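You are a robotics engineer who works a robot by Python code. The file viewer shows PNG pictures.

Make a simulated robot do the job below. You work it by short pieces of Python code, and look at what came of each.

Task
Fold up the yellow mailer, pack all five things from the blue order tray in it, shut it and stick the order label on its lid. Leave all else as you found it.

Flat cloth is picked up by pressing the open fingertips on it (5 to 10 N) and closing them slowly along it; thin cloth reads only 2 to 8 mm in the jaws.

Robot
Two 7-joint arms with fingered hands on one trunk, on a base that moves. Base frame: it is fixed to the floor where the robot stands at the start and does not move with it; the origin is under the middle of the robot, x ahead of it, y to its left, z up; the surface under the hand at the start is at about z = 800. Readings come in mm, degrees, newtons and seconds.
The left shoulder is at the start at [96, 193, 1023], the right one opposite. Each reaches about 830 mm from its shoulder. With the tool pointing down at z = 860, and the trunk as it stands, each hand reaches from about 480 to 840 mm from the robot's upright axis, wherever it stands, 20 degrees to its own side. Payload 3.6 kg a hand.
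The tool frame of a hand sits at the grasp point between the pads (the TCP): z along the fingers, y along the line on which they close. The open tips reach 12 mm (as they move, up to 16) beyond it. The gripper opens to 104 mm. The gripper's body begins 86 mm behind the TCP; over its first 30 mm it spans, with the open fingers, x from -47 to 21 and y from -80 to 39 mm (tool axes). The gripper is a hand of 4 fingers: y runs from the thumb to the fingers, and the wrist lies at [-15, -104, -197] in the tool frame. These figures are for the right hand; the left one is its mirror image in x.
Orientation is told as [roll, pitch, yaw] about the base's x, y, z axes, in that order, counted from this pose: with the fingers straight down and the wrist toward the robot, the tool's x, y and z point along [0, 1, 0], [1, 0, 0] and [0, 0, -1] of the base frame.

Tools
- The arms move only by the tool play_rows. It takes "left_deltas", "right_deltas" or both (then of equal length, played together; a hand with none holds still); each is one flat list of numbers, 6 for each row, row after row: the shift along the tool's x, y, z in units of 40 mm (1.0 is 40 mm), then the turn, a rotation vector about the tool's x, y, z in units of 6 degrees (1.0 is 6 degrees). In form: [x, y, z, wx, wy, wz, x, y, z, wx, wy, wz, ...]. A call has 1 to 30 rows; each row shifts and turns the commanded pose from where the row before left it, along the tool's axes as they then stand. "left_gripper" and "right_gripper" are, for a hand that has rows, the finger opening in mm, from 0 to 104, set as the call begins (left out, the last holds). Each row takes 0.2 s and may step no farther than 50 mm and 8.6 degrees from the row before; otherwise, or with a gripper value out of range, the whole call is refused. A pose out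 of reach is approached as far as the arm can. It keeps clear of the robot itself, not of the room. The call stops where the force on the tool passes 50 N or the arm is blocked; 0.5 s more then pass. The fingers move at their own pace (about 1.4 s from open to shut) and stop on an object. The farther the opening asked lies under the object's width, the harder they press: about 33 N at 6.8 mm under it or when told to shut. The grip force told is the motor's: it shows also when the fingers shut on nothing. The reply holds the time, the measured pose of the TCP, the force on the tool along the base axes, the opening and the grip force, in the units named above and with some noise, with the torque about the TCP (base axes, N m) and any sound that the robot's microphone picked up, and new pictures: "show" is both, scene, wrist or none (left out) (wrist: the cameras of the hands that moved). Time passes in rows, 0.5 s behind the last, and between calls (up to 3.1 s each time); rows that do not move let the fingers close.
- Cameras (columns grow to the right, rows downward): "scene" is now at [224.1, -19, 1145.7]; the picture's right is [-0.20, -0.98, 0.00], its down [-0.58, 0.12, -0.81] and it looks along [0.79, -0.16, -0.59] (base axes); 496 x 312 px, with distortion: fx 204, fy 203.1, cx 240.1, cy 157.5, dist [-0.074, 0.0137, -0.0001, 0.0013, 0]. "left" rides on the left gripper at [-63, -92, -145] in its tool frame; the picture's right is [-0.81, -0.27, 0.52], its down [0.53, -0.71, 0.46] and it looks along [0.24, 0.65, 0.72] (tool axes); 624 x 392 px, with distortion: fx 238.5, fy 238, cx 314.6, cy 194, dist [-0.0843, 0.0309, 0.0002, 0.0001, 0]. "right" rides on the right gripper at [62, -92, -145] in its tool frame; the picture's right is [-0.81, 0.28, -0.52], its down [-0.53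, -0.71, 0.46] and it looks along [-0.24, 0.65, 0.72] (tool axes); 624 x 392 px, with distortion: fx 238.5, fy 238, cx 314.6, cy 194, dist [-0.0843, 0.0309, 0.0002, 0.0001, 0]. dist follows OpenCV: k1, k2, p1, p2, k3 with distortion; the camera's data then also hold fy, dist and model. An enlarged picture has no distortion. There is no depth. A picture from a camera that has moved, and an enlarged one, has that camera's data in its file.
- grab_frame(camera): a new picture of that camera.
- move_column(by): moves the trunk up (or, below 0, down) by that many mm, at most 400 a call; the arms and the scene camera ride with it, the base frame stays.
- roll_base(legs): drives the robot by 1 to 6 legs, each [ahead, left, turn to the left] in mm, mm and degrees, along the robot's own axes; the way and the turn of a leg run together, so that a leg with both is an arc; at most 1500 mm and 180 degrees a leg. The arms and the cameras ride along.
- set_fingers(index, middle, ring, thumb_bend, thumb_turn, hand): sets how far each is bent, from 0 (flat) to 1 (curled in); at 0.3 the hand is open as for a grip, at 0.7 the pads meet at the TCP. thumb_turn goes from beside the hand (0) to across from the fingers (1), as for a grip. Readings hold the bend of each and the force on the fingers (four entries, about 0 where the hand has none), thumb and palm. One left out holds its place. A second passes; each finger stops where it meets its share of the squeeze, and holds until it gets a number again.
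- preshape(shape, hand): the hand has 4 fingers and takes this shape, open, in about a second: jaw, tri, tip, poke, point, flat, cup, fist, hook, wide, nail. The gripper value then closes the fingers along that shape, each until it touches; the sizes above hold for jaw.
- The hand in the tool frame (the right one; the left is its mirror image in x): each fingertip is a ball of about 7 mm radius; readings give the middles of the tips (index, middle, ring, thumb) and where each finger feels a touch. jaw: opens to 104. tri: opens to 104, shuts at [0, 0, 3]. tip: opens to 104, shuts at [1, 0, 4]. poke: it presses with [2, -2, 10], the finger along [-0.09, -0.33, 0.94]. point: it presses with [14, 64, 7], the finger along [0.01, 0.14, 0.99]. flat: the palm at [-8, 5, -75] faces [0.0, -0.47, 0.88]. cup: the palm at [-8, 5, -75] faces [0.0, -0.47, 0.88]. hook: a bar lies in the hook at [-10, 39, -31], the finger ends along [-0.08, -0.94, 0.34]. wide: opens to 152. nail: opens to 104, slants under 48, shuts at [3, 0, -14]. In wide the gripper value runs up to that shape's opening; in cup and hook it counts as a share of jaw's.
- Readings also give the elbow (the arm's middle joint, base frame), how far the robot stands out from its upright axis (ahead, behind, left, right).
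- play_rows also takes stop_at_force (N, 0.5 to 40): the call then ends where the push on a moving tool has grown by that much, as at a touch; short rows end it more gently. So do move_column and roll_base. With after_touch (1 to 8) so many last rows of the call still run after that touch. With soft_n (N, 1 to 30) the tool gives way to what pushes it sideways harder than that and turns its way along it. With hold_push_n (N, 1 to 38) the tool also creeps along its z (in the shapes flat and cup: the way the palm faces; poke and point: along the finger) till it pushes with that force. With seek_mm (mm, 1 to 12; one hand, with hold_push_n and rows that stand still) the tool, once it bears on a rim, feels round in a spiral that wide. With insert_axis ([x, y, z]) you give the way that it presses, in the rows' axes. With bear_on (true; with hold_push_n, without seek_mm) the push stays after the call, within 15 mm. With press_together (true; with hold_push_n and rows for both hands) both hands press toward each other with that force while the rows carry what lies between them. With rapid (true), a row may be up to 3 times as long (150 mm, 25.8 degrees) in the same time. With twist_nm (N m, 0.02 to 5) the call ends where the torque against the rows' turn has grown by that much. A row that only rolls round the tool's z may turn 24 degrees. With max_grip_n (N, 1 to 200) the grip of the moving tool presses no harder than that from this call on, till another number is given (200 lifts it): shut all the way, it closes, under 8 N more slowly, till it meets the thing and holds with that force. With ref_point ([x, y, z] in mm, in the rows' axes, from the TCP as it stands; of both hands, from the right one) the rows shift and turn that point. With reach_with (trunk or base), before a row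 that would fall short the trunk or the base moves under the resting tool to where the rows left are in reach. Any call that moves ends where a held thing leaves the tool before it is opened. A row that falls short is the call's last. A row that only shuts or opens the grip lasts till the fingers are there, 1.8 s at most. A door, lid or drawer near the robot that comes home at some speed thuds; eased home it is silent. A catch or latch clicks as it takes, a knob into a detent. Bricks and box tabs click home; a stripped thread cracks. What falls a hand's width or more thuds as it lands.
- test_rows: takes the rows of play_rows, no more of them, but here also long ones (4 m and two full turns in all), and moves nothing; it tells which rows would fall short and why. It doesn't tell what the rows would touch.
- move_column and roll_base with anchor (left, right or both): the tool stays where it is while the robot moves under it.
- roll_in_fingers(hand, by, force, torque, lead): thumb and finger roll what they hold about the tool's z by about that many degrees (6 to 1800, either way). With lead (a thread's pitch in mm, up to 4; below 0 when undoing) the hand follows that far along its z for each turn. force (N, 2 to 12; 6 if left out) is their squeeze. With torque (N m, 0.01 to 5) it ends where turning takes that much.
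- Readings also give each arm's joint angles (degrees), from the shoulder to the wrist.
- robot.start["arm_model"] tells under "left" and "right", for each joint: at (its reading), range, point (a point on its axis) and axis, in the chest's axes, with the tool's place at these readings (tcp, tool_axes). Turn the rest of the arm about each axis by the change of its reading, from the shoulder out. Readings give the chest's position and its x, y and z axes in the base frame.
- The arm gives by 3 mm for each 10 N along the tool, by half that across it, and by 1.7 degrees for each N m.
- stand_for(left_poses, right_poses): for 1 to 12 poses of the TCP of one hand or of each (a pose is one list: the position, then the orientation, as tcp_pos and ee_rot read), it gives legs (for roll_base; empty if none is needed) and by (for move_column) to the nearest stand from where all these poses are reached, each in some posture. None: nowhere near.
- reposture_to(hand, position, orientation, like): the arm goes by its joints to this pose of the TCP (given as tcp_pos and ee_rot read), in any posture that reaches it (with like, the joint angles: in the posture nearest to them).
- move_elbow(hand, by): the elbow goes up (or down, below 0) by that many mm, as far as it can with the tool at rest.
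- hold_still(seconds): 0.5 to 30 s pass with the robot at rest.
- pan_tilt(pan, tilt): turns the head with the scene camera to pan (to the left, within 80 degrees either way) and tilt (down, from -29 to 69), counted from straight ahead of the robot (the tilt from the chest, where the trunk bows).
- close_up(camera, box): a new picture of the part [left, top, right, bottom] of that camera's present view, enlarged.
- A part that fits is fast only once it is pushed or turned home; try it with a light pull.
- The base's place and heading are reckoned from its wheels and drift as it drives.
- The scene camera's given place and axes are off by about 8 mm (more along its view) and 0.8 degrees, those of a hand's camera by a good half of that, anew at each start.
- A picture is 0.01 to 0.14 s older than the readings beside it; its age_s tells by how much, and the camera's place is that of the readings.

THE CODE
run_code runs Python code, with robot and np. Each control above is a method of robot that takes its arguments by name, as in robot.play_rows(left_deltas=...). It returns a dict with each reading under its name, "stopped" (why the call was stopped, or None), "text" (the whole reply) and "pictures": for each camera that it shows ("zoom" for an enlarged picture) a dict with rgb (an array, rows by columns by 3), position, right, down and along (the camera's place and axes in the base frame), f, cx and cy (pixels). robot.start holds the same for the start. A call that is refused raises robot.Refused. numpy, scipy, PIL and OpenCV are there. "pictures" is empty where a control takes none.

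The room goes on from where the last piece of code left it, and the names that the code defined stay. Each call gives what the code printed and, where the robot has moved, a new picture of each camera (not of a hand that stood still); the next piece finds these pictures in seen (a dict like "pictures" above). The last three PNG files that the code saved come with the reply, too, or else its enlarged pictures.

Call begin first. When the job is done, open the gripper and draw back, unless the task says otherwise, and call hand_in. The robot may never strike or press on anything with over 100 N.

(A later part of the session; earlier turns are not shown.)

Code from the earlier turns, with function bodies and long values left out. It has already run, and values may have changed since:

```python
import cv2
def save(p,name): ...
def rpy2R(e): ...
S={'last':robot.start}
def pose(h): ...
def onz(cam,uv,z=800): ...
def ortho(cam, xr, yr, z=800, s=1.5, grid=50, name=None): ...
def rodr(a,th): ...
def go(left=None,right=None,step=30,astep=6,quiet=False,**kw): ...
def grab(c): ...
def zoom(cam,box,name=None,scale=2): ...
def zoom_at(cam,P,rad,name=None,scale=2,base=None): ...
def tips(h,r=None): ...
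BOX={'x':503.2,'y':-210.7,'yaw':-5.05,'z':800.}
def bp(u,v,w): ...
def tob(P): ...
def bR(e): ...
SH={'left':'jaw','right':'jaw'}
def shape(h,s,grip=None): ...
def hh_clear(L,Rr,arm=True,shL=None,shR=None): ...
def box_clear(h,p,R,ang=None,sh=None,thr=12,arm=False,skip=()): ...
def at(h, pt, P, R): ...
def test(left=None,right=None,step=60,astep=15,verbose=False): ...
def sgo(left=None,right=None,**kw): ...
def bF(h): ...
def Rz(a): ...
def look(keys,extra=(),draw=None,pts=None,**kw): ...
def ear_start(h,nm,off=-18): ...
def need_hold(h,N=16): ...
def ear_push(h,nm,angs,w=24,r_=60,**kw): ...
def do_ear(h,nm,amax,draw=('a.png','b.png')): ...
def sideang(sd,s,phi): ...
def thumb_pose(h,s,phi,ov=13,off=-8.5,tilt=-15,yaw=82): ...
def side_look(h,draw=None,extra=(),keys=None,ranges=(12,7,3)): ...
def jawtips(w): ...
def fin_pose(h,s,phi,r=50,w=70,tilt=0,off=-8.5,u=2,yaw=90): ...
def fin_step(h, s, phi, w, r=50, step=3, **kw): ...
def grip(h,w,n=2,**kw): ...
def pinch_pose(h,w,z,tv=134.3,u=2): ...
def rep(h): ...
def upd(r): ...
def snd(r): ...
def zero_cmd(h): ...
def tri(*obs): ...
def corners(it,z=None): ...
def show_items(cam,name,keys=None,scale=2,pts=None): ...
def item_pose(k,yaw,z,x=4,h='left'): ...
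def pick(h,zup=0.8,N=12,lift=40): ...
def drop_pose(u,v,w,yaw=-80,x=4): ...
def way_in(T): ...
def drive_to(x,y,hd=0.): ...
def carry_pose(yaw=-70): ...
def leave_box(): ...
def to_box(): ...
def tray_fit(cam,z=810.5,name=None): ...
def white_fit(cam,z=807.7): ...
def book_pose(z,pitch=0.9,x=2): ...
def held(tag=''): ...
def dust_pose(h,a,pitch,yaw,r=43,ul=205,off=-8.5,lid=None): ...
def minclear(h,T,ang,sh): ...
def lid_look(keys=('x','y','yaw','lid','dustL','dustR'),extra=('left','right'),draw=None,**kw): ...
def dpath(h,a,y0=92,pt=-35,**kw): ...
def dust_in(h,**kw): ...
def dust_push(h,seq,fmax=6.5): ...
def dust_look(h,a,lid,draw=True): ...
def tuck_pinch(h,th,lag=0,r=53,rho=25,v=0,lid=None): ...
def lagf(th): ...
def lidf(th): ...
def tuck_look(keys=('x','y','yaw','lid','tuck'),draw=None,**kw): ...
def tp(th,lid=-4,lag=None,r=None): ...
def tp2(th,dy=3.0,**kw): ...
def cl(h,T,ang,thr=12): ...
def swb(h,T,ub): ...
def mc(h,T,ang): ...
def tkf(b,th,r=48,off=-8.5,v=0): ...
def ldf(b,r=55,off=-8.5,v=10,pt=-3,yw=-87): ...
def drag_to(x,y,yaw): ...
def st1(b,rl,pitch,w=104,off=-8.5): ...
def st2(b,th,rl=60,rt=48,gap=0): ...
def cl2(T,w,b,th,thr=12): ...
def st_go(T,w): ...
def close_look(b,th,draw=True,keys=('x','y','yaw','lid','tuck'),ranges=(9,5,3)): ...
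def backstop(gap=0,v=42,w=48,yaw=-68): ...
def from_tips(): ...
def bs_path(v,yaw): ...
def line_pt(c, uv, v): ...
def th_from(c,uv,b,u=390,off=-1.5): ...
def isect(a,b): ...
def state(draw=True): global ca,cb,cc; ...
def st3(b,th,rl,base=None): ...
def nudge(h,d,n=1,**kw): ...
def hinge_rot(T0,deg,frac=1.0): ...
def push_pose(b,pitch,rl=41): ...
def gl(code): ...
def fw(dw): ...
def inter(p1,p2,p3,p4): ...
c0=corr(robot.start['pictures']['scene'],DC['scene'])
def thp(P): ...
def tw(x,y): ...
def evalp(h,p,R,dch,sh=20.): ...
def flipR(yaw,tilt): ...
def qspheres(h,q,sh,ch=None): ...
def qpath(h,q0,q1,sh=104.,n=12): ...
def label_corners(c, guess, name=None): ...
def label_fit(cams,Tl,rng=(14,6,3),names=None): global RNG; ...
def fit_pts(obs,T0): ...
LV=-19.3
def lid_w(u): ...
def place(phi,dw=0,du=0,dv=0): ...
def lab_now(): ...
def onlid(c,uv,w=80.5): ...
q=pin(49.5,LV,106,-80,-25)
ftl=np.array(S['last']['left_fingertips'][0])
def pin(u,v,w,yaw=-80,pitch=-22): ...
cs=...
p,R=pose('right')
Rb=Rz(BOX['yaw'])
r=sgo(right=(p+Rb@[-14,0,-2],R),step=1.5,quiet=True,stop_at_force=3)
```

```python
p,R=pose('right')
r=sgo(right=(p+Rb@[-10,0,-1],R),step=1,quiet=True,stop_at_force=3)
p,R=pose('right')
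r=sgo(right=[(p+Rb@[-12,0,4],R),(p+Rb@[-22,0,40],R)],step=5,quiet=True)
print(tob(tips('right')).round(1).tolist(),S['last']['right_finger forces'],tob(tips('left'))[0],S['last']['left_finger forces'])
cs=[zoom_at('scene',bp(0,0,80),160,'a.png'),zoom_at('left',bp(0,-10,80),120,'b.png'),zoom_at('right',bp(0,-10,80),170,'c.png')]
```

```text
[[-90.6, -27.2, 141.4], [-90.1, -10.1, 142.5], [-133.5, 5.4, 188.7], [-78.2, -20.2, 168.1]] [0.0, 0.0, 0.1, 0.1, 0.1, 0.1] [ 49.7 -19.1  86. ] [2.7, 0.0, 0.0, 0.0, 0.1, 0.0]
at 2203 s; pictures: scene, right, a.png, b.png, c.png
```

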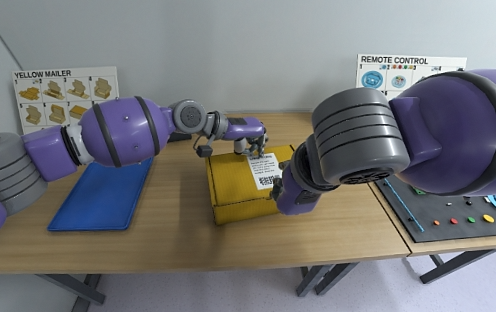

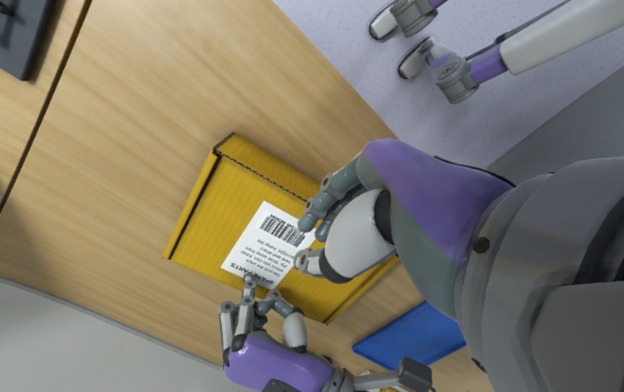

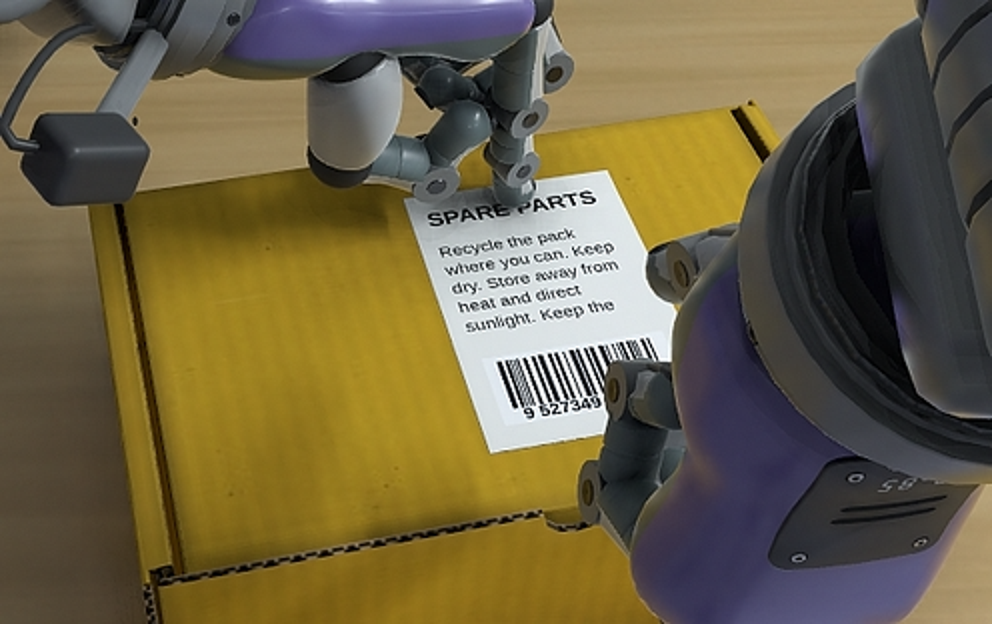

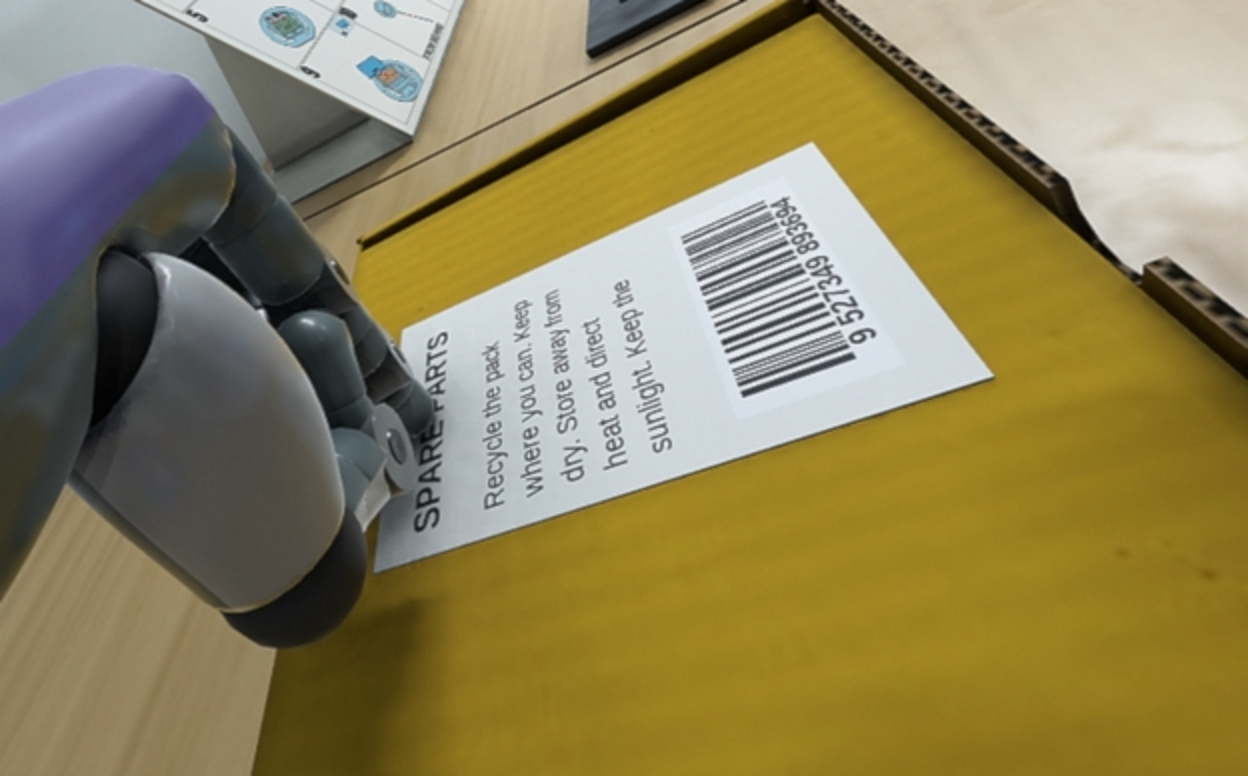

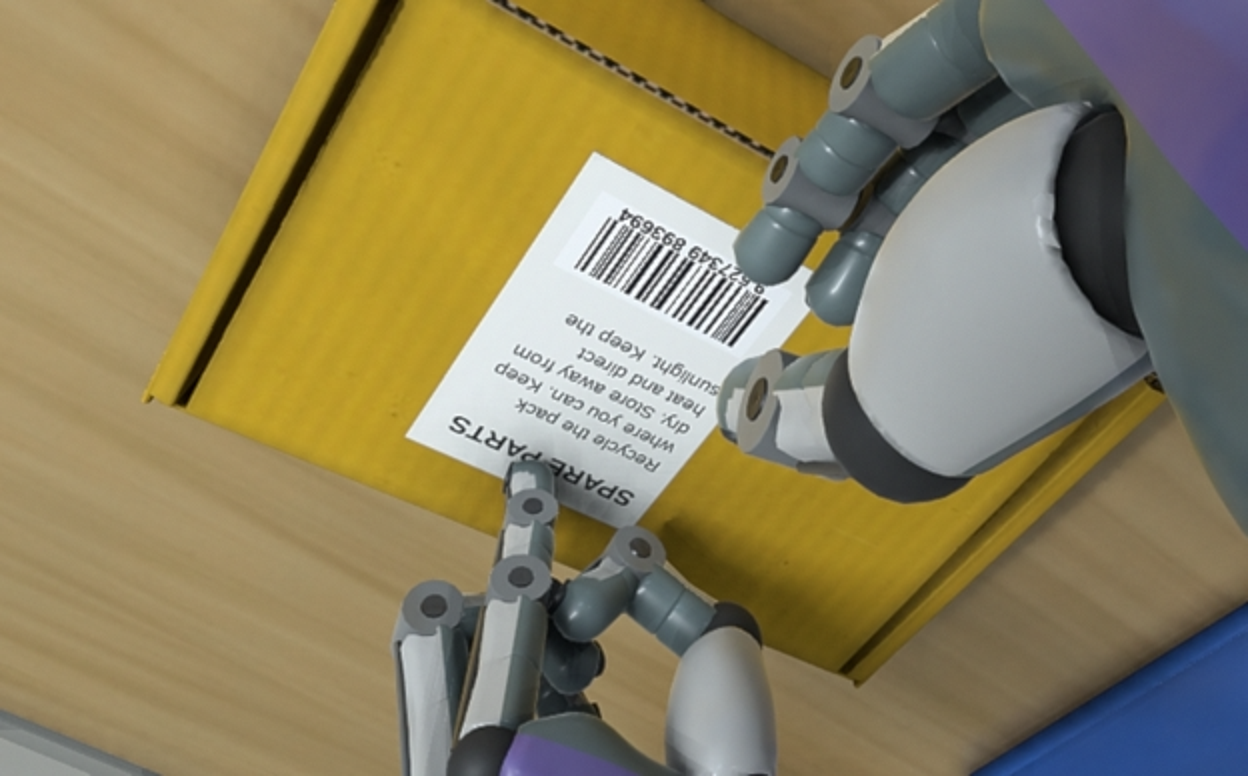

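```python
def on_lid(c,uv):
    w=78.5
    for _ in range(3):
        q=tob(onz(c,(np.array([uv],float)+.5)/2-.5,BOX['z']+w)[0]); w=lid_w(q[0])
    return q[:2].round(1).tolist()
print('scene',[on_lid(cs[0],uv) for uv in ((404,199),(608,170),(491,453))],'lid',[on_lid(cs[0],uv) for uv in ((121,204),(733,108))])
print('left',[on_lid(cs[1],uv) for uv in ((374,572),(403,331),(812,142),(994,376))])
p,R=pose('right')
W=[(p+[-5,-60,30],R),(p+[10,-170,60],flipR(20,20))]; print(test(right=W))
sgo(right=W,step=15,quiet=True); print(tob(tips('left'))[0],S['last']['left_finger forces'])
def press_at(u,v,N=7,n=10):
    t=tob(tips('left'))[0]; p,R=pose('left')
    sgo(left=[(p+[0,0,9],R),pin(u,v,lid_w(u)+15)],step=10,quiet=True)
    r=go(left=pin(u,v,lid_w(u)+2),step=1.5,quiet=True,stop_at_force=2)
    r=upd(robot.play_rows(left_deltas=[0]*6*n,hold_push_n=N))
    print((u,v),tob(tips('left'))[0].round(1),r['left_finger forces'][:5],np.round(r['left_mean force'],1),r['left_force'])
r=upd(robot.play_rows(left_deltas=[0]*60,hold_push_n=7)); print(r['left_finger forces'],r['left_force'])
press_at(1,LV,8,14)
cs=[zoom_at('scene',bp(0,0,80),160,'a.png')]
```

```text
scene [[59.3, 15.6], [58.8, -60.5], [-54.5, 16.6]] lid [[77.4, 114.0], [82.1, -118.7]]
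left [[58.2, 14.4], [57.2, -61.4], [-57.8, -60.7], [-57.4, 15.9]]
True
[ 50.8 -20.7  86.3] [3.0, 0.1, 0.1, 0.0, 0.1, 0.1]
[7.1, 0.0, 0.1, 0.1, 0.0, 0.0] [-3.1, 0.7, 6.1]
NOTE ["stopped in row 5 (left hand): the force on the tool changed by as much as was asked; the commanded pose now lies on the row's line, as far along as the tool got"]
(1, -19.3) [ -2.6 -18.9  85.8] [6.7, 0.1, 0.1, 0.1, 0.0] [-1.1  1.5  7.4] [-2.1, 2.1, 6.4]
at 2215 s; pictures: scene, right, left, a.png
```

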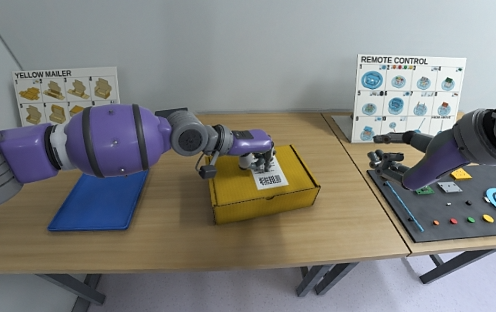

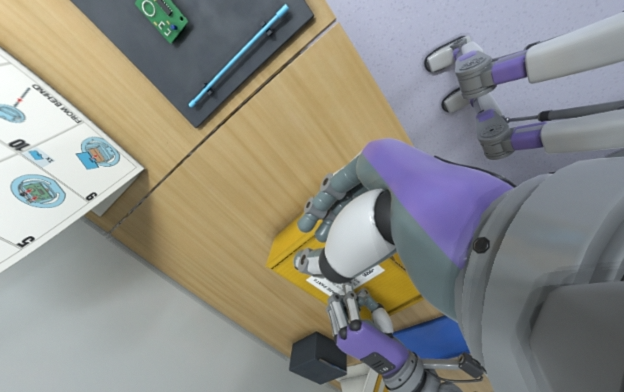

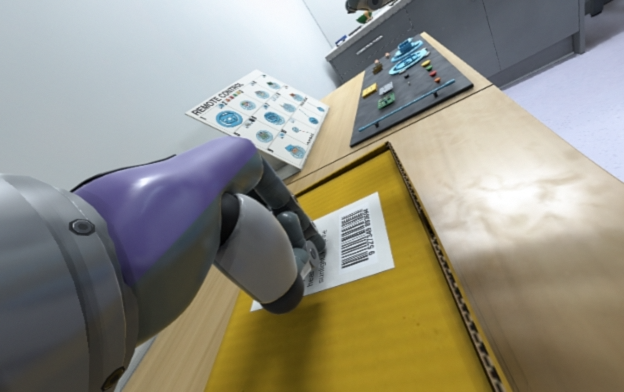

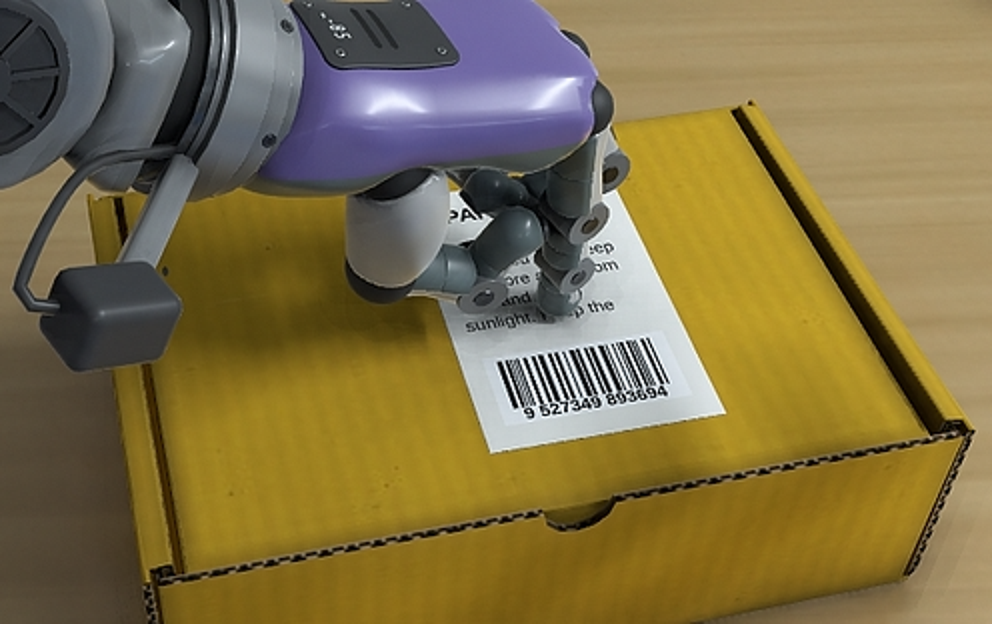

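```python
for u,v in ((47,3),(47,-48),(3,-49),(-41,-48),(-41,-22),(-41,3),(3,4)):
    press_at(u,v,7,9)
cs=[zoom_at('scene',bp(0,0,80),160,'a.png')]
```

```text
NOTE ["stopped in row 5 (left hand): the force on the tool changed by as much as was asked; the commanded pose now lies on the row's line, as far along as the tool got"]
(47, 3) [45.3  1.5 86.6] [8.1, 0.1, 0.1, 0.1, 0.0] [-1.   1.   5.9] [-0.3, 0.7, 7.8]
NOTE ["stopped in row 3 (left hand): the force on the tool changed by as much as was asked; the commanded pose now lies on the row's line, as far along as the tool got"]
(47, -48) [ 41.5 -48.2  86.7] [7.0, 0.0, 0.1, 0.0, 0.0] [-0.6  0.8  6. ] [-0.8, 0.0, 7.9]
NOTE ["stopped in row 4 (left hand): the force on the tool changed by as much as was asked; the commanded pose now lies on the row's line, as far along as the tool got"]
(3, -49) [  0.2 -48.3  85.4] [5.8, 0.0, 0.0, 0.0, 0.1] [-0.4  0.4  6.1] [0.3, 0.2, 7.0]
NOTE ["stopped in row 4 (left hand): the force on the tool changed by as much as was asked; the commanded pose now lies on the row's line, as far along as the tool got"]
(-41, -48) [-46.3 -49.6  84.2] [6.5, 0.0, 0.0, 0.0, 0.0] [-0.5  1.   6.1] [0.4, -1.5, 5.9]
NOTE ["stopped in row 4 (left hand): the force on the tool changed by as much as was asked; the commanded pose now lies on the row's line, as far along as the tool got"]
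(-41, -22) [-45.1 -20.7  83.1] [6.9, 0.0, 0.0, 0.0, 0.0] [-1.5  1.4  6.2] [-2.0, 1.4, 7.3]
NOTE ["stopped in row 6 (left hand): the force on the tool changed by as much as was asked; the commanded pose now lies on the row's line, as far along as the tool got"]
(-41, 3) [-46.4   1.2  83.6] [6.8, 0.1, 0.0, 0.0, 0.0] [-0.6  0.4  6.3] [-0.6, 1.1, 6.3]
NOTE ["stopped in row 6 (left hand): the force on the tool changed by as much as was asked; the commanded pose now lies on the row's line, as far along as the tool got"]
(3, 4) [-1.   3.8 84.9] [6.7, 0.1, 0.0, 0.0, 0.0] [-0.7  0.9  6. ] [-0.8, 1.6, 5.4]
at 2250 s; pictures: scene, left, a.png
```

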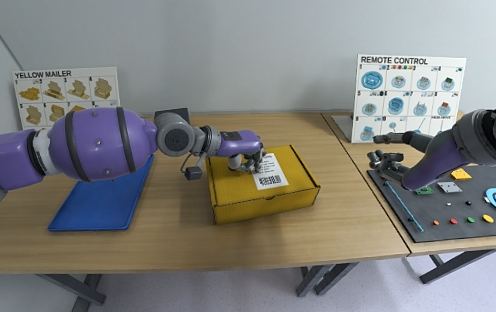

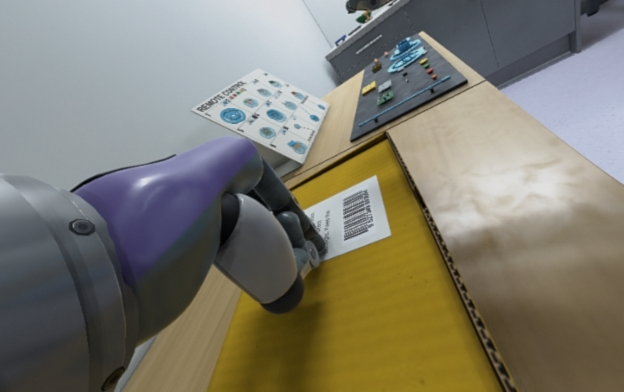

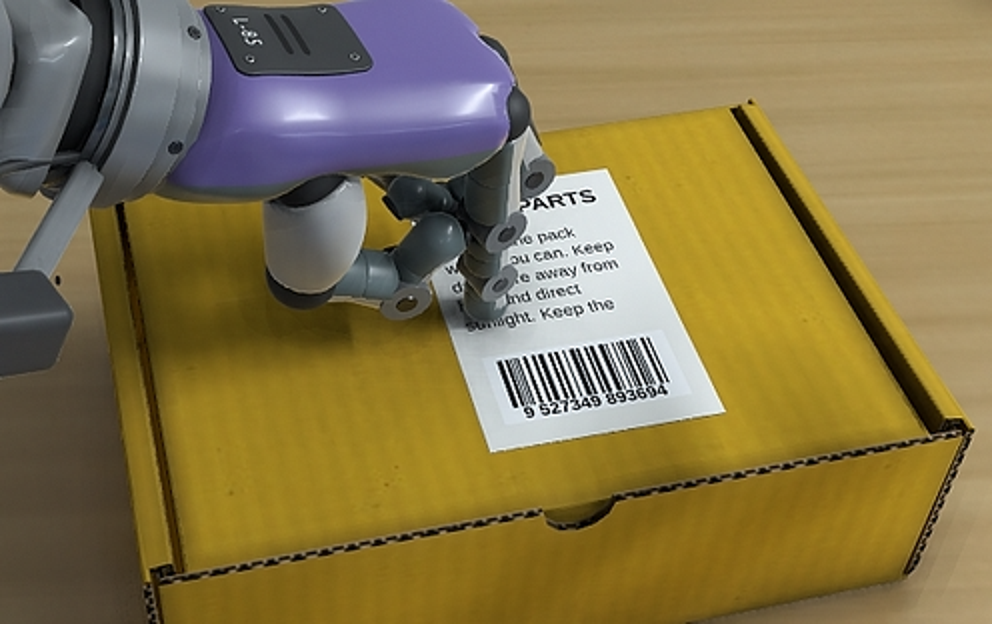

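```python
press_at(4,-24,10,12)
r=upd(robot.play_rows(left_deltas=[0]*6*12,hold_push_n=2)); print(r['left_finger forces'][:1],r['left_force'])
box_=[225,135,335,215]
z0=zoom('scene',box_,'a.png'); t0=tob(tips('left'))[0]
R=pose('left')[1]; d_=list(map(float,np.r_[R.T@(Rb@np.array([0,1.0,0]))/40,0,0,0]))
r=upd(robot.play_rows(left_deltas=d_*9+[0]*12,hold_push_n=2)); print(tob(tips('left'))[0]-t0,r['left_finger forces'][:1],bF('left'))
z1=zoom('scene',box_,'b.png')
dd=np.abs(z0['rgb'].astype(int)-z1['rgb'].astype(int)).max(2); save(cv2.resize(np.clip(dd*3,0,255).astype(np.uint8),None,fx=2,fy=2),'c.png')
```

```text
NOTE ["stopped in row 5 (left hand): the force on the tool changed by as much as was asked; the commanded pose now lies on the row's line, as far along as the tool got"]
(4, -24) [  1.2 -26.   84.1] [10.5, 0.0, 0.1, 0.0, 0.1] [ 0.2 -0.7  9.3] [0.6, 0.2, 10.6]
[2.5] [0.3, -0.6, 3.5]
[-3.1 13.2  0.9] [2.5] [ 0.5 -0.2  2.3]
at 2261 s; pictures: scene, left, a.png, b.png, c.png
```

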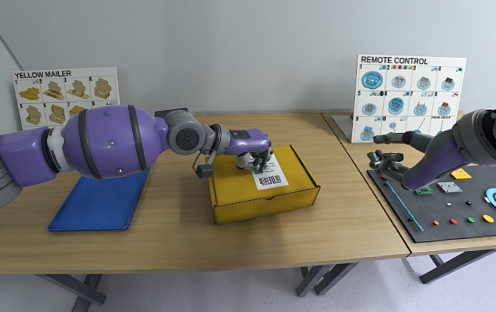

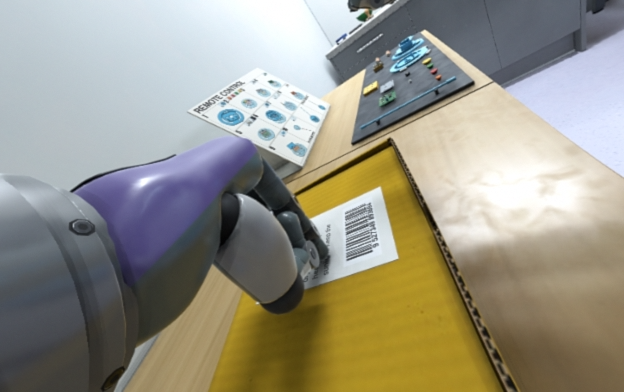

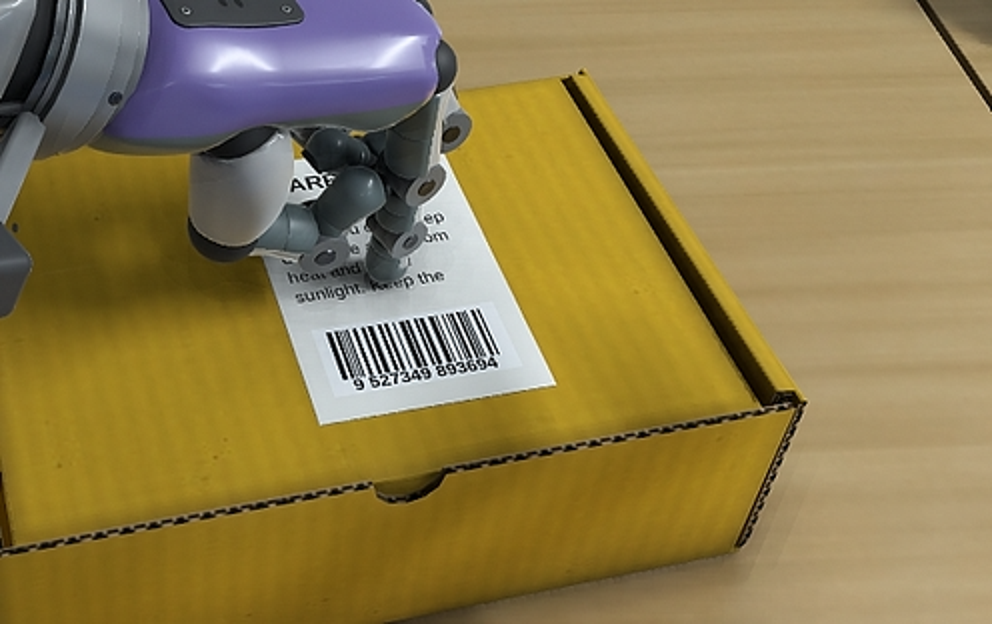

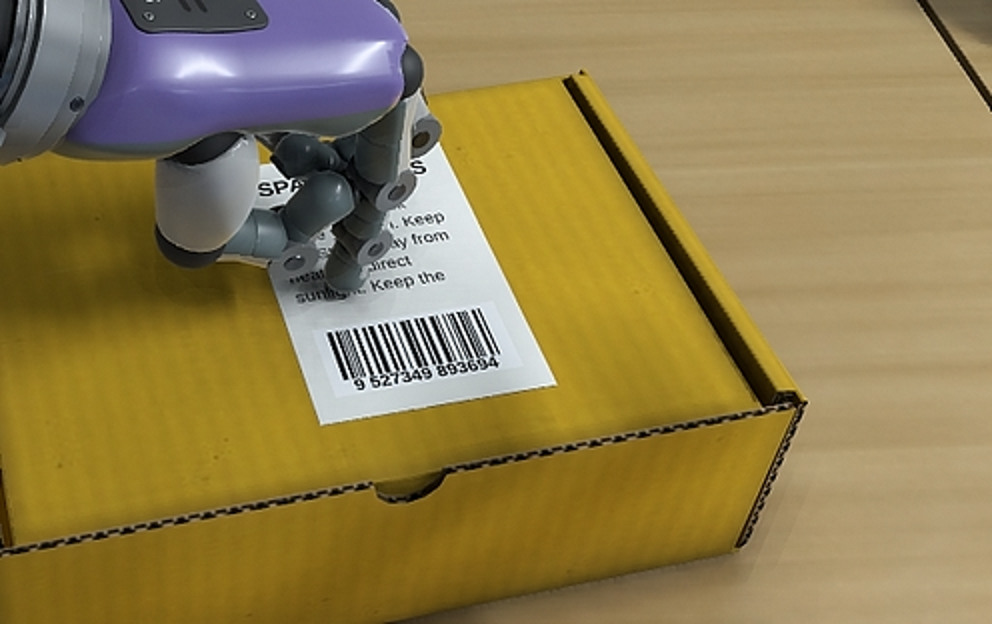

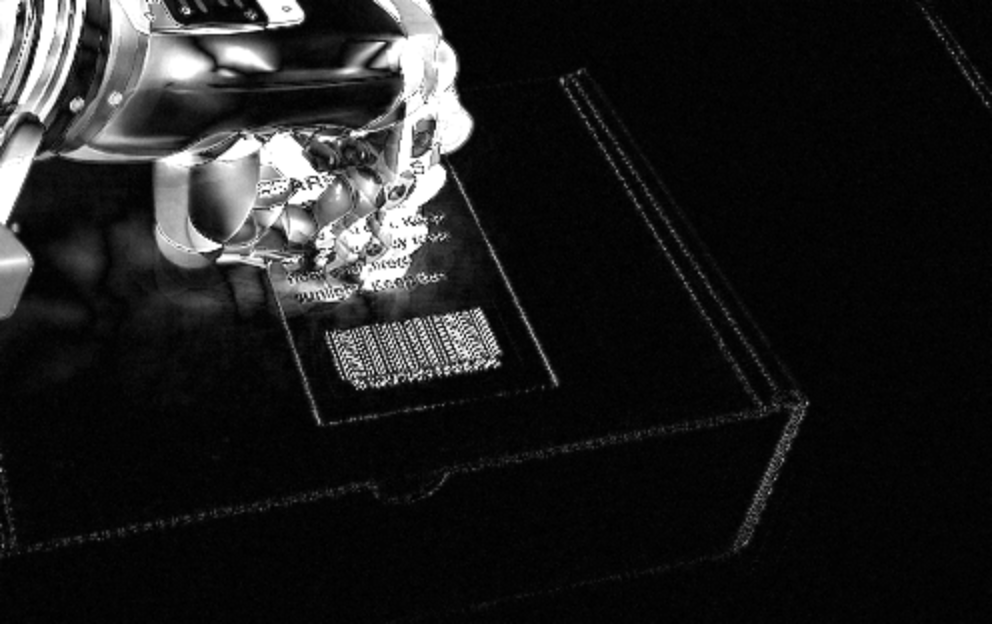

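```python
print(S['last'].get('left_touch'))
def pin2(u,v,w,roll): return at('left',ftl,bp(u,v,w),bR([0,-22,-80])@rodr(np.array([0,np.cos(np.radians(22)),np.sin(np.radians(22))]),np.radians(roll)))
for ro in (-30,30):
    q=pin2(2,-26,86,ro); print(ro,test(left=q),box_clear('left',*q,sh='poke',arm=True,thr=15),hh_clear(q,pose('right'),shL='poke',shR=14.),(q[1]@[-63,-92,-145]).round())
```

```text
[[-7.2, -7.0, 6.7], None, None, None]
-30 True [('lid', 'indextip', 4)] (192.8, 'index', 'ringtip') [-57. 127. 118.]
30 True [('lid', 'index', 12), ('lid', 'indextip', 0), ('lid', 'thumb', 13)] (140.5, 'index', 'ringtip') [-150.   89.   55.]
at 2261 s; pictures: scene
```

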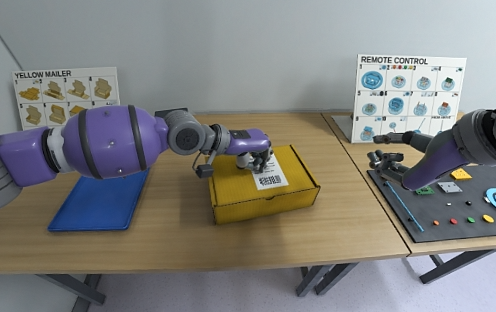

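```python
p,R=pose('left')
sgo(left=[(p+[0,0,15],R),pin2(2,-26,105,-28),pin2(2,-26,93,-28)],step=8,astep=5,quiet=True)
r=go(left=pin2(2,-26,80,-28),step=1.2,quiet=True,stop_at_force=2)
r=upd(robot.play_rows(left_deltas=[0]*6*8,hold_push_n=2.5)); print(r['left_finger forces'][:5],r['left_force'],r.get('left_touch'),r['left_fingertips'][0])
z0=zoom('scene',box_,'a.png'); t0=tob(tips('left'))[0]
R=pose('left')[1]; d_=list(map(float,np.r_[R.T@(Rb@np.array([0,1.0,0]))/40,0,0,0]))
for k in range(3):
    r=upd(robot.play_rows(left_deltas=d_*2+[0]*12,hold_push_n=2.5)); print((tob(tips('left'))[0]-t0).round(1),r['left_finger forces'][:1],bF('left'))
z1=zoom('scene',box_,'b.png')
```

```text
NOTE ["stopped in row 10 (left hand): the force on the tool changed by as much as was asked; the commanded pose now lies on the row's line, as far along as the tool got"]
[2.9, 0.1, 0.1, 0.1, 0.0] [0.2, -1.1, 3.2] [[2.7, 0.2, 9.4], None, None, None] [-2.4, -1.2, 1.7]
[-2.8  3.5 -1.4] [3.4] [-0.5  0.8  3. ]
[ 2.4 -0.4 -1.4] [3.8] [-0.7  0.8  4. ]
[ 0.5  2.2 -0.1] [3.4] [ 0.1 -0.9  3.6]
at 2274 s; pictures: scene, left, a.png, b.png
```

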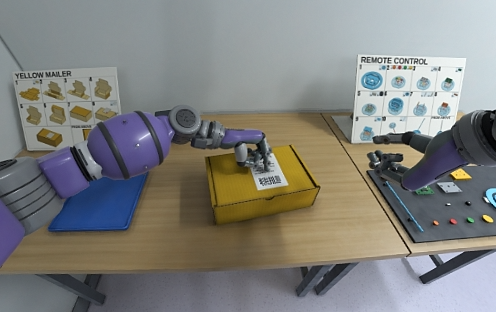

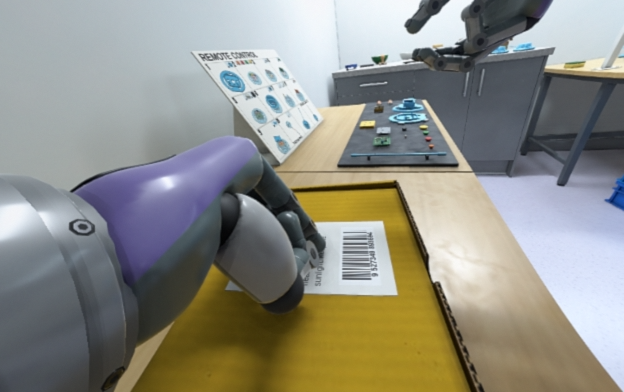

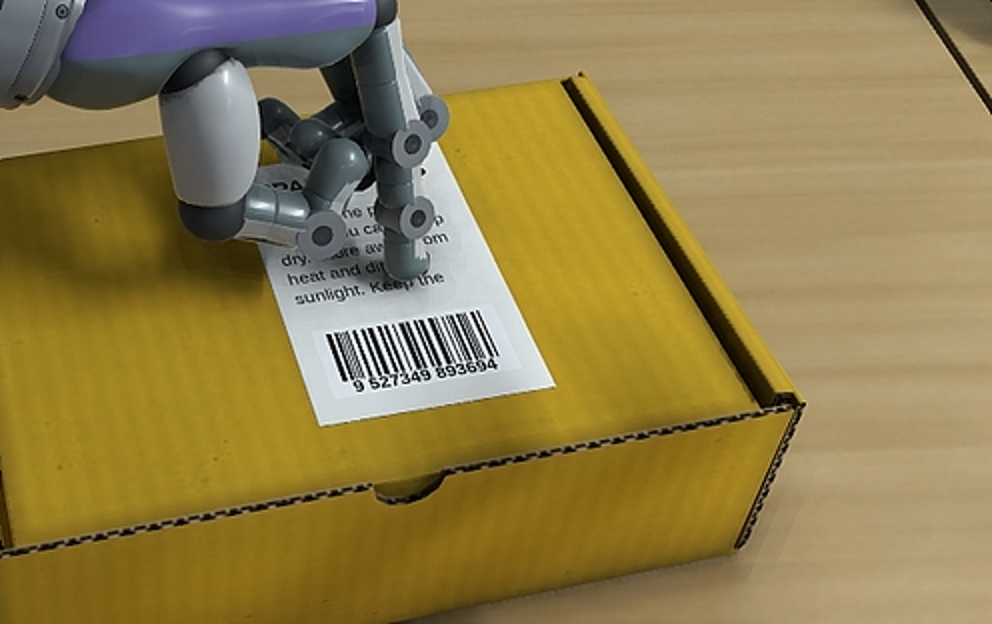

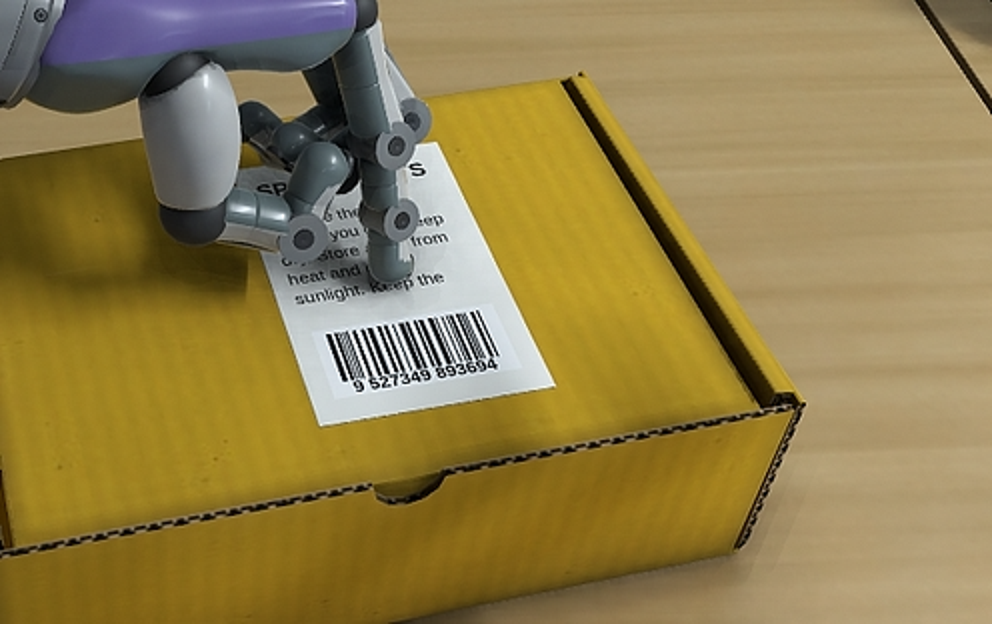

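```python
p,R=pose('left')
def pin3(u,v,w,roll,pit=-26): return at('left',ftl,bp(u,v,w),bR([0,pit,-80])@rodr(np.array([0,np.cos(np.radians(pit)),-np.sin(np.radians(pit))]),np.radians(roll)))
q=pin3(2,-26,86,20); print(test(left=q),box_clear('left',*q,sh='poke',arm=True,thr=25))
sgo(left=[(p+[0,0,18],R),pin3(2,-26,108,20),pin3(2,-26,93,20)],step=8,astep=5,quiet=True)
r=go(left=pin3(2,-26,80,20),step=1.2,quiet=True,stop_at_force=2)
r=upd(robot.play_rows(left_deltas=[0]*6*8,hold_push_n=2.5)); print(r['left_finger forces'][:5],r['left_force'],r.get('left_touch'),r['left_fingertips'][0])
z0=zoom('scene',box_,'a.png'); t0=tob(tips('left'))[0]
R=pose('left')[1]; d_=list(map(float,np.r_[R.T@(Rb@np.array([0,1.0,0]))/40,0,0,0]))
for k in range(4):
    r=upd(robot.play_rows(left_deltas=d_*2+[0]*12,hold_push_n=2.5)); print((tob(tips('left'))[0]-t0).round(1),r['left_finger forces'][:5],bF('left'),r['left_touch'][0])
z1=zoom('scene',box_,'b.png')
```

```text
True [('lid', 'index', 14), ('lid', 'indextip', 1), ('lid', 'thumb', 13), ('lid', 'thumbtip', 20)]
NOTE ["stopped in row 6 (left hand): the force on the tool changed by as much as was asked; the commanded pose now lies on the row's line, as far along as the tool got"]
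[2.8, 0.1, 0.0, 0.0, 0.0] [-0.3, 0.4, 2.5] [[-5.7, 5.2, 11.4], None, None, None] [-2.1, 2.1, 3.0]
[-0.8  6.2 -2.2] [3.2, 0.0, 0.0, 0.0, 0.0] [ 0.1 -1.2  3.2] [-4.8, 0.6, 9.4]
[ 0.9  6.  -0.3] [2.7, 0.0, 0.1, 0.0, 0.0] [-0.6 -0.9  2.3] [-4.9, -0.5, 9.6]
[ 1.8  5.3 -0.1] [2.7, 0.0, 0.0, 0.0, 0.0] [-0.3 -0.5  2.2] [-3.9, 5.0, 11.0]
[ 0.7  9.7 -0.6] [3.4, 0.1, 0.1, 0.0, 0.1] [-0.2 -0.6  3. ] [-5.3, 3.5, 9.7]
at 2288 s; pictures: scene, left, a.png, b.png
```

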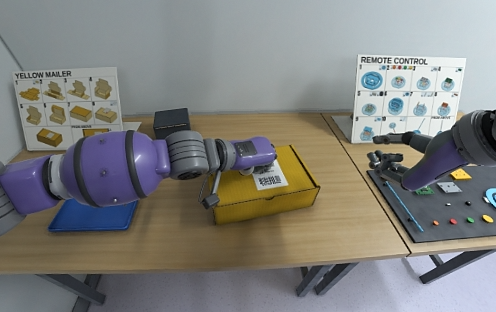

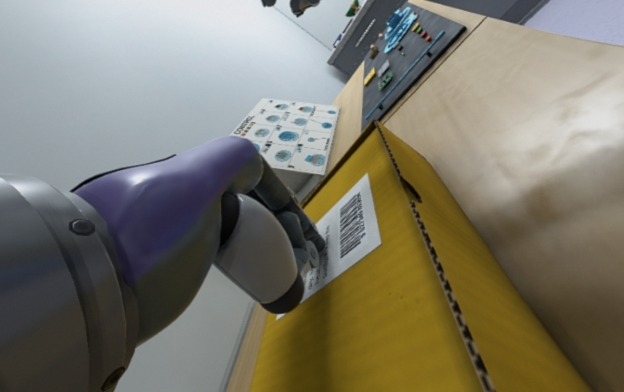

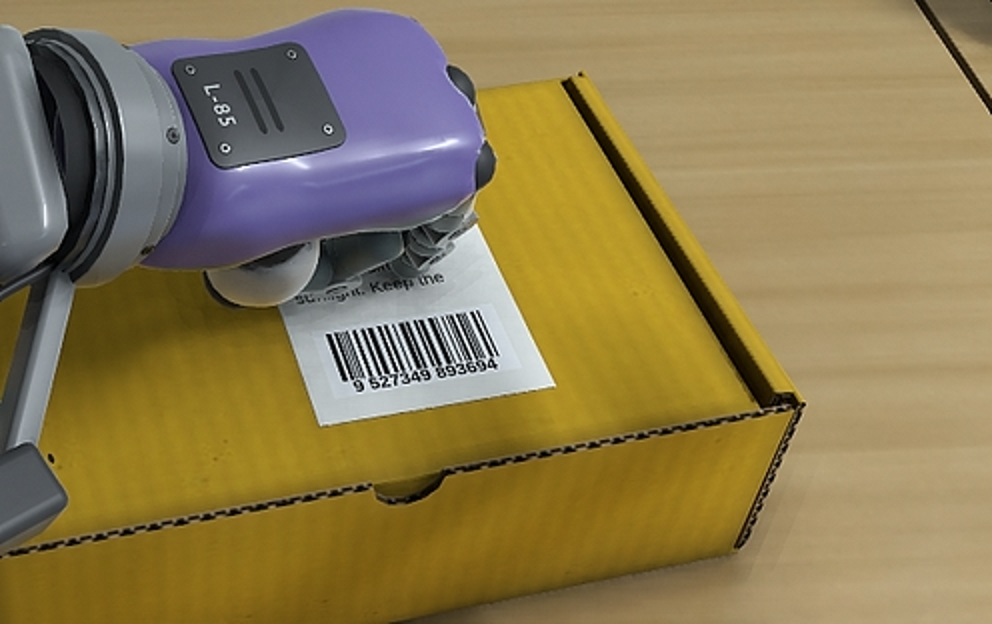

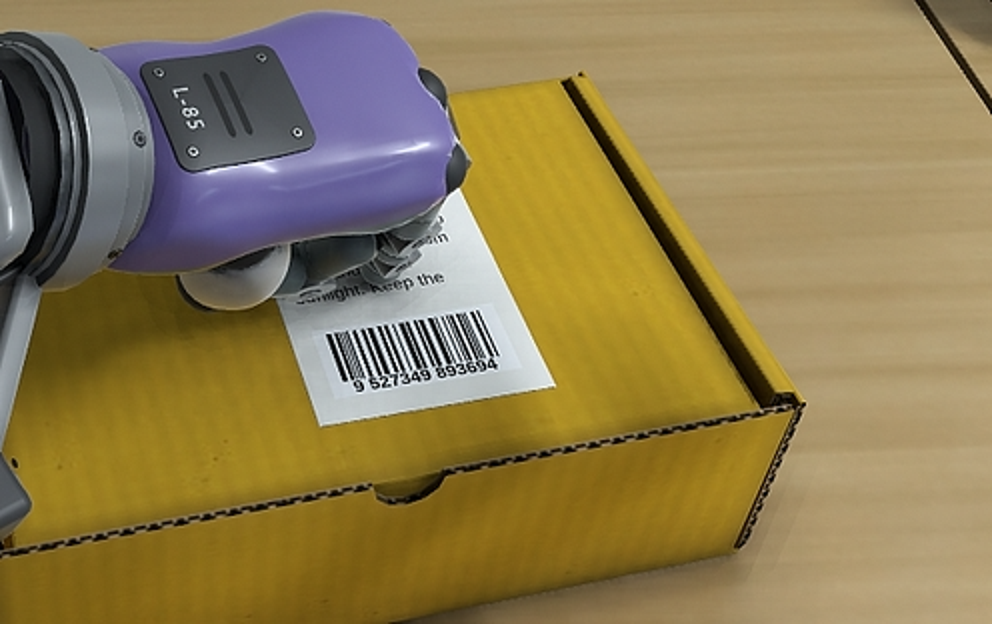

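```python
p,R=pose('left')
sgo(left=[(p+[0,0,18],R),pin(52,-52,105),pin(52,-52,94)],step=10,astep=5,quiet=True)
r=go(left=pin(52,-52,82),step=1.5,quiet=True,stop_at_force=2)
r=upd(robot.play_rows(left_deltas=[0]*6*6,hold_push_n=5))
def stroke(u,v):
    p,R=pose('left'); t=tob(p+R@ftl); d=np.array([u-t[0],v-t[1],lid_w(u)-lid_w(t[0])]); n=max(3,int(np.ceil(np.linalg.norm(d)/4)))
    r=upd(robot.play_rows(left_deltas=list(map(float,np.r_[R.T@(Rb@d)/40/n,0,0,0]))*n+[0]*6,hold_push_n=5))
    print((u,v),tob(tips('left'))[0].round(1),r['left_finger forces'][:5],bF('left')); return r
for k,v in enumerate((-52,-37,-22,-7,7)):
    ue=(-48,52)[k%2]
    if k: stroke((52,-48)[k%2],v)
    r=stroke(ue,v)
    if r['stopped']: break
p,R=pose('left')
sgo(left=[(p+[0,0,20],R),pin(10,150,190,-70,-20)],step=12,quiet=True)
cs=[zoom_at('scene',bp(0,0,60),190,'a.png'),zoom_at('left',bp(0,0,70),190,'b.png')]
```

```text
NOTE ["stopped in row 6 (left hand): the force on the tool changed by as much as was asked; the commanded pose now lies on the row's line, as far along as the tool got"]
(-48, -52) [-48.8 -47.7  85. ] [5.2, 0.1, 0.1, 0.0, 0.0] [ 0.6 -1.4  5.1]
(-48, -37) [-48.5 -31.7  84.7] [6.6, 0.0, 0.0, 0.0, 0.1] [ 0.3 -2.4  6.2]
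(52, -37) [ 47.2 -32.6  88.3] [5.4, 0.1, 0.1, 0.1, 0.0] [-1.9  1.3  5.2]
(52, -22) [ 48.9 -14.   87.5] [5.7, 0.1, 0.1, 0.0, 0.0] [ 0.4 -1.3  6.2]
(-48, -22) [-47.2 -16.   86. ] [7.0, 0.1, 0.1, 0.1, 0.1] [ 2.3 -0.2  7.3]
(-48, -7) [-50.9  -1.6  84.9] [5.2, 0.0, 0.0, 0.0, 0.1] [ 0.4 -1.6  5.6]
(52, -7) [51.9 -5.  84.6] [3.8, 0.0, 0.0, 0.1, 0.0] [-0.8  1.5  3.6]
(52, 7) [54.1  3.5 86.4] [7.0, 0.1, 0.0, 0.0, 0.1] [ 0.6 -2.2  6.4]
(-48, 7) [-49.1   8.7  84.2] [5.0, 0.1, 0.0, 0.1, 0.1] [ 2.  -0.   4.8]
at 2335 s; pictures: scene, left, a.png, b.png
```

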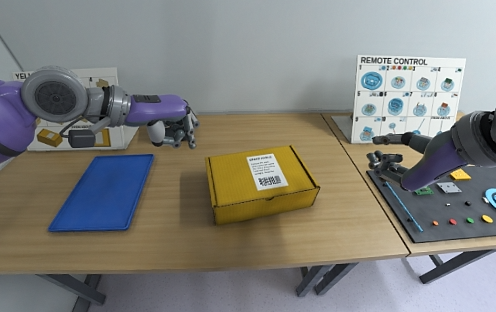

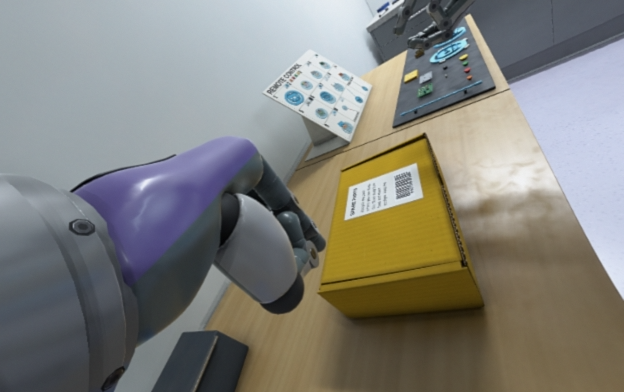

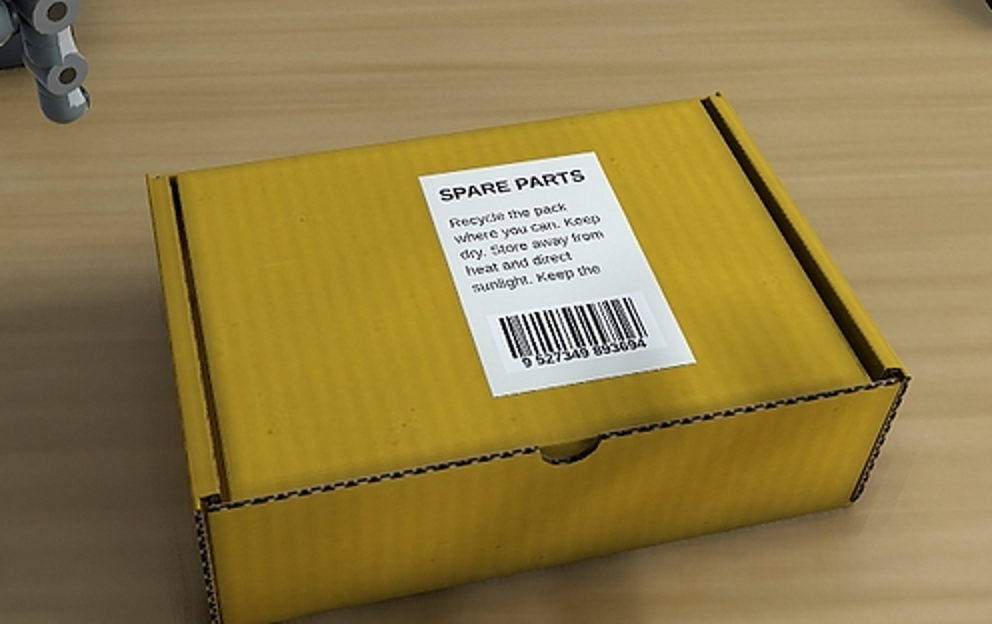

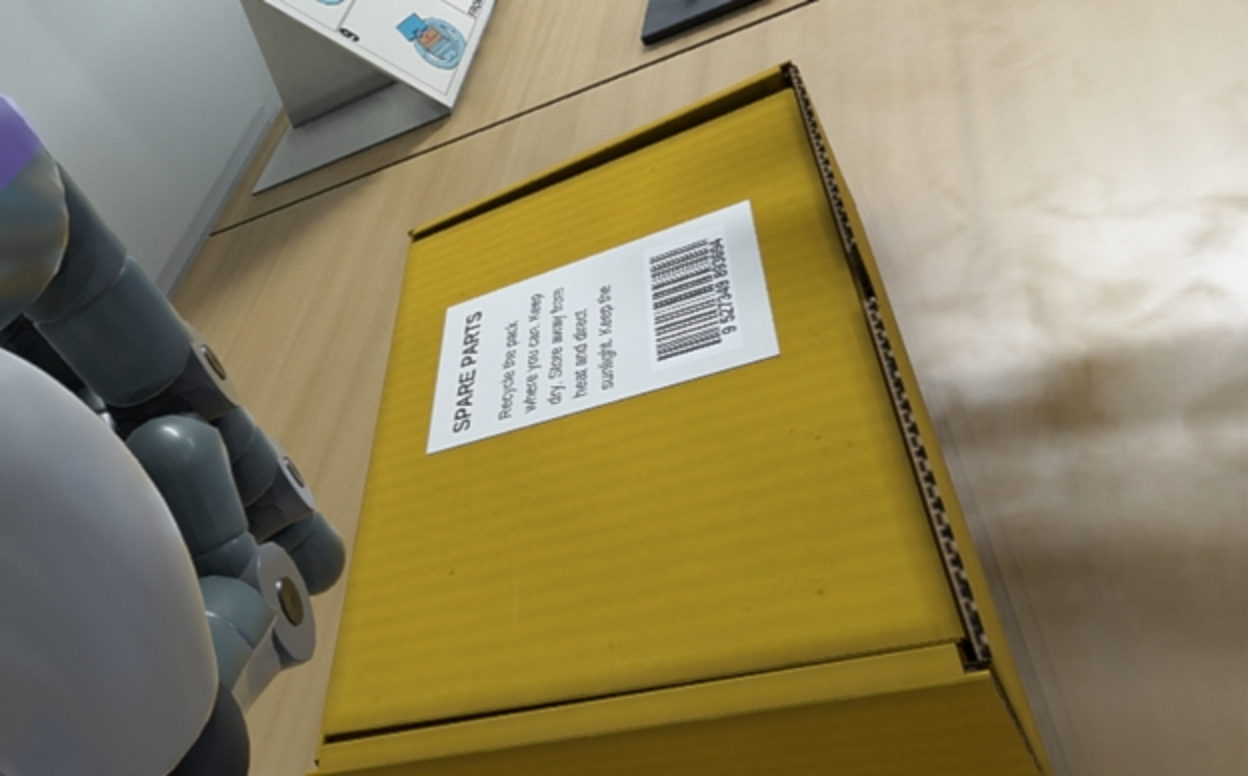

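```python
print(pose('right')[0],pose('left')[0])
shape('left','jaw',104); shape('right','jaw',104)
X,Y,H=S['last']['robot x, y, heading']
pr,Rr=pose('right')
sgo(left=(np.array([430,Y+330,1050.]),rpy2R([0,-15,-45])),right=(pr+[0,-30,50],Rr),step=20,quiet=True)
r=drive_to(-110,-110,0)
r=upd(robot.hold_still(seconds=10))
r=upd(robot.pan_tilt(pan=-8,tilt=38))
c1=grab('scene')
i0=ortho(c0,(280,950),(-950,520),z=803,s=0.8,grid=50); i1=ortho(c1,(280,950),(-950,520),z=803,s=0.8,grid=50)
save(np.vstack([i0,i1]),'a.png')
zoom_at('scene',bp(0,0,60),200,'b.png'); tray_fit(zoom_at('scene',[535,262,815],260))
print(r['left_grip_width'],r['right_grip_width'],pose('left')[0],pose('right')[0])
```

```text
[ 459.4 -365.9 1016.3] [504.7  -7.8 989.3]
at [-107.2, -109.5, 0.0] None
tray centre 537.5 262.3 size 276.0 204.9 yaw 3.3
101.9 98.3 [ 336.7  220.7 1049.7] [ 369.1 -396.8 1066.5]
at 2354 s; pictures: scene, right, left, a.png, b.png
```

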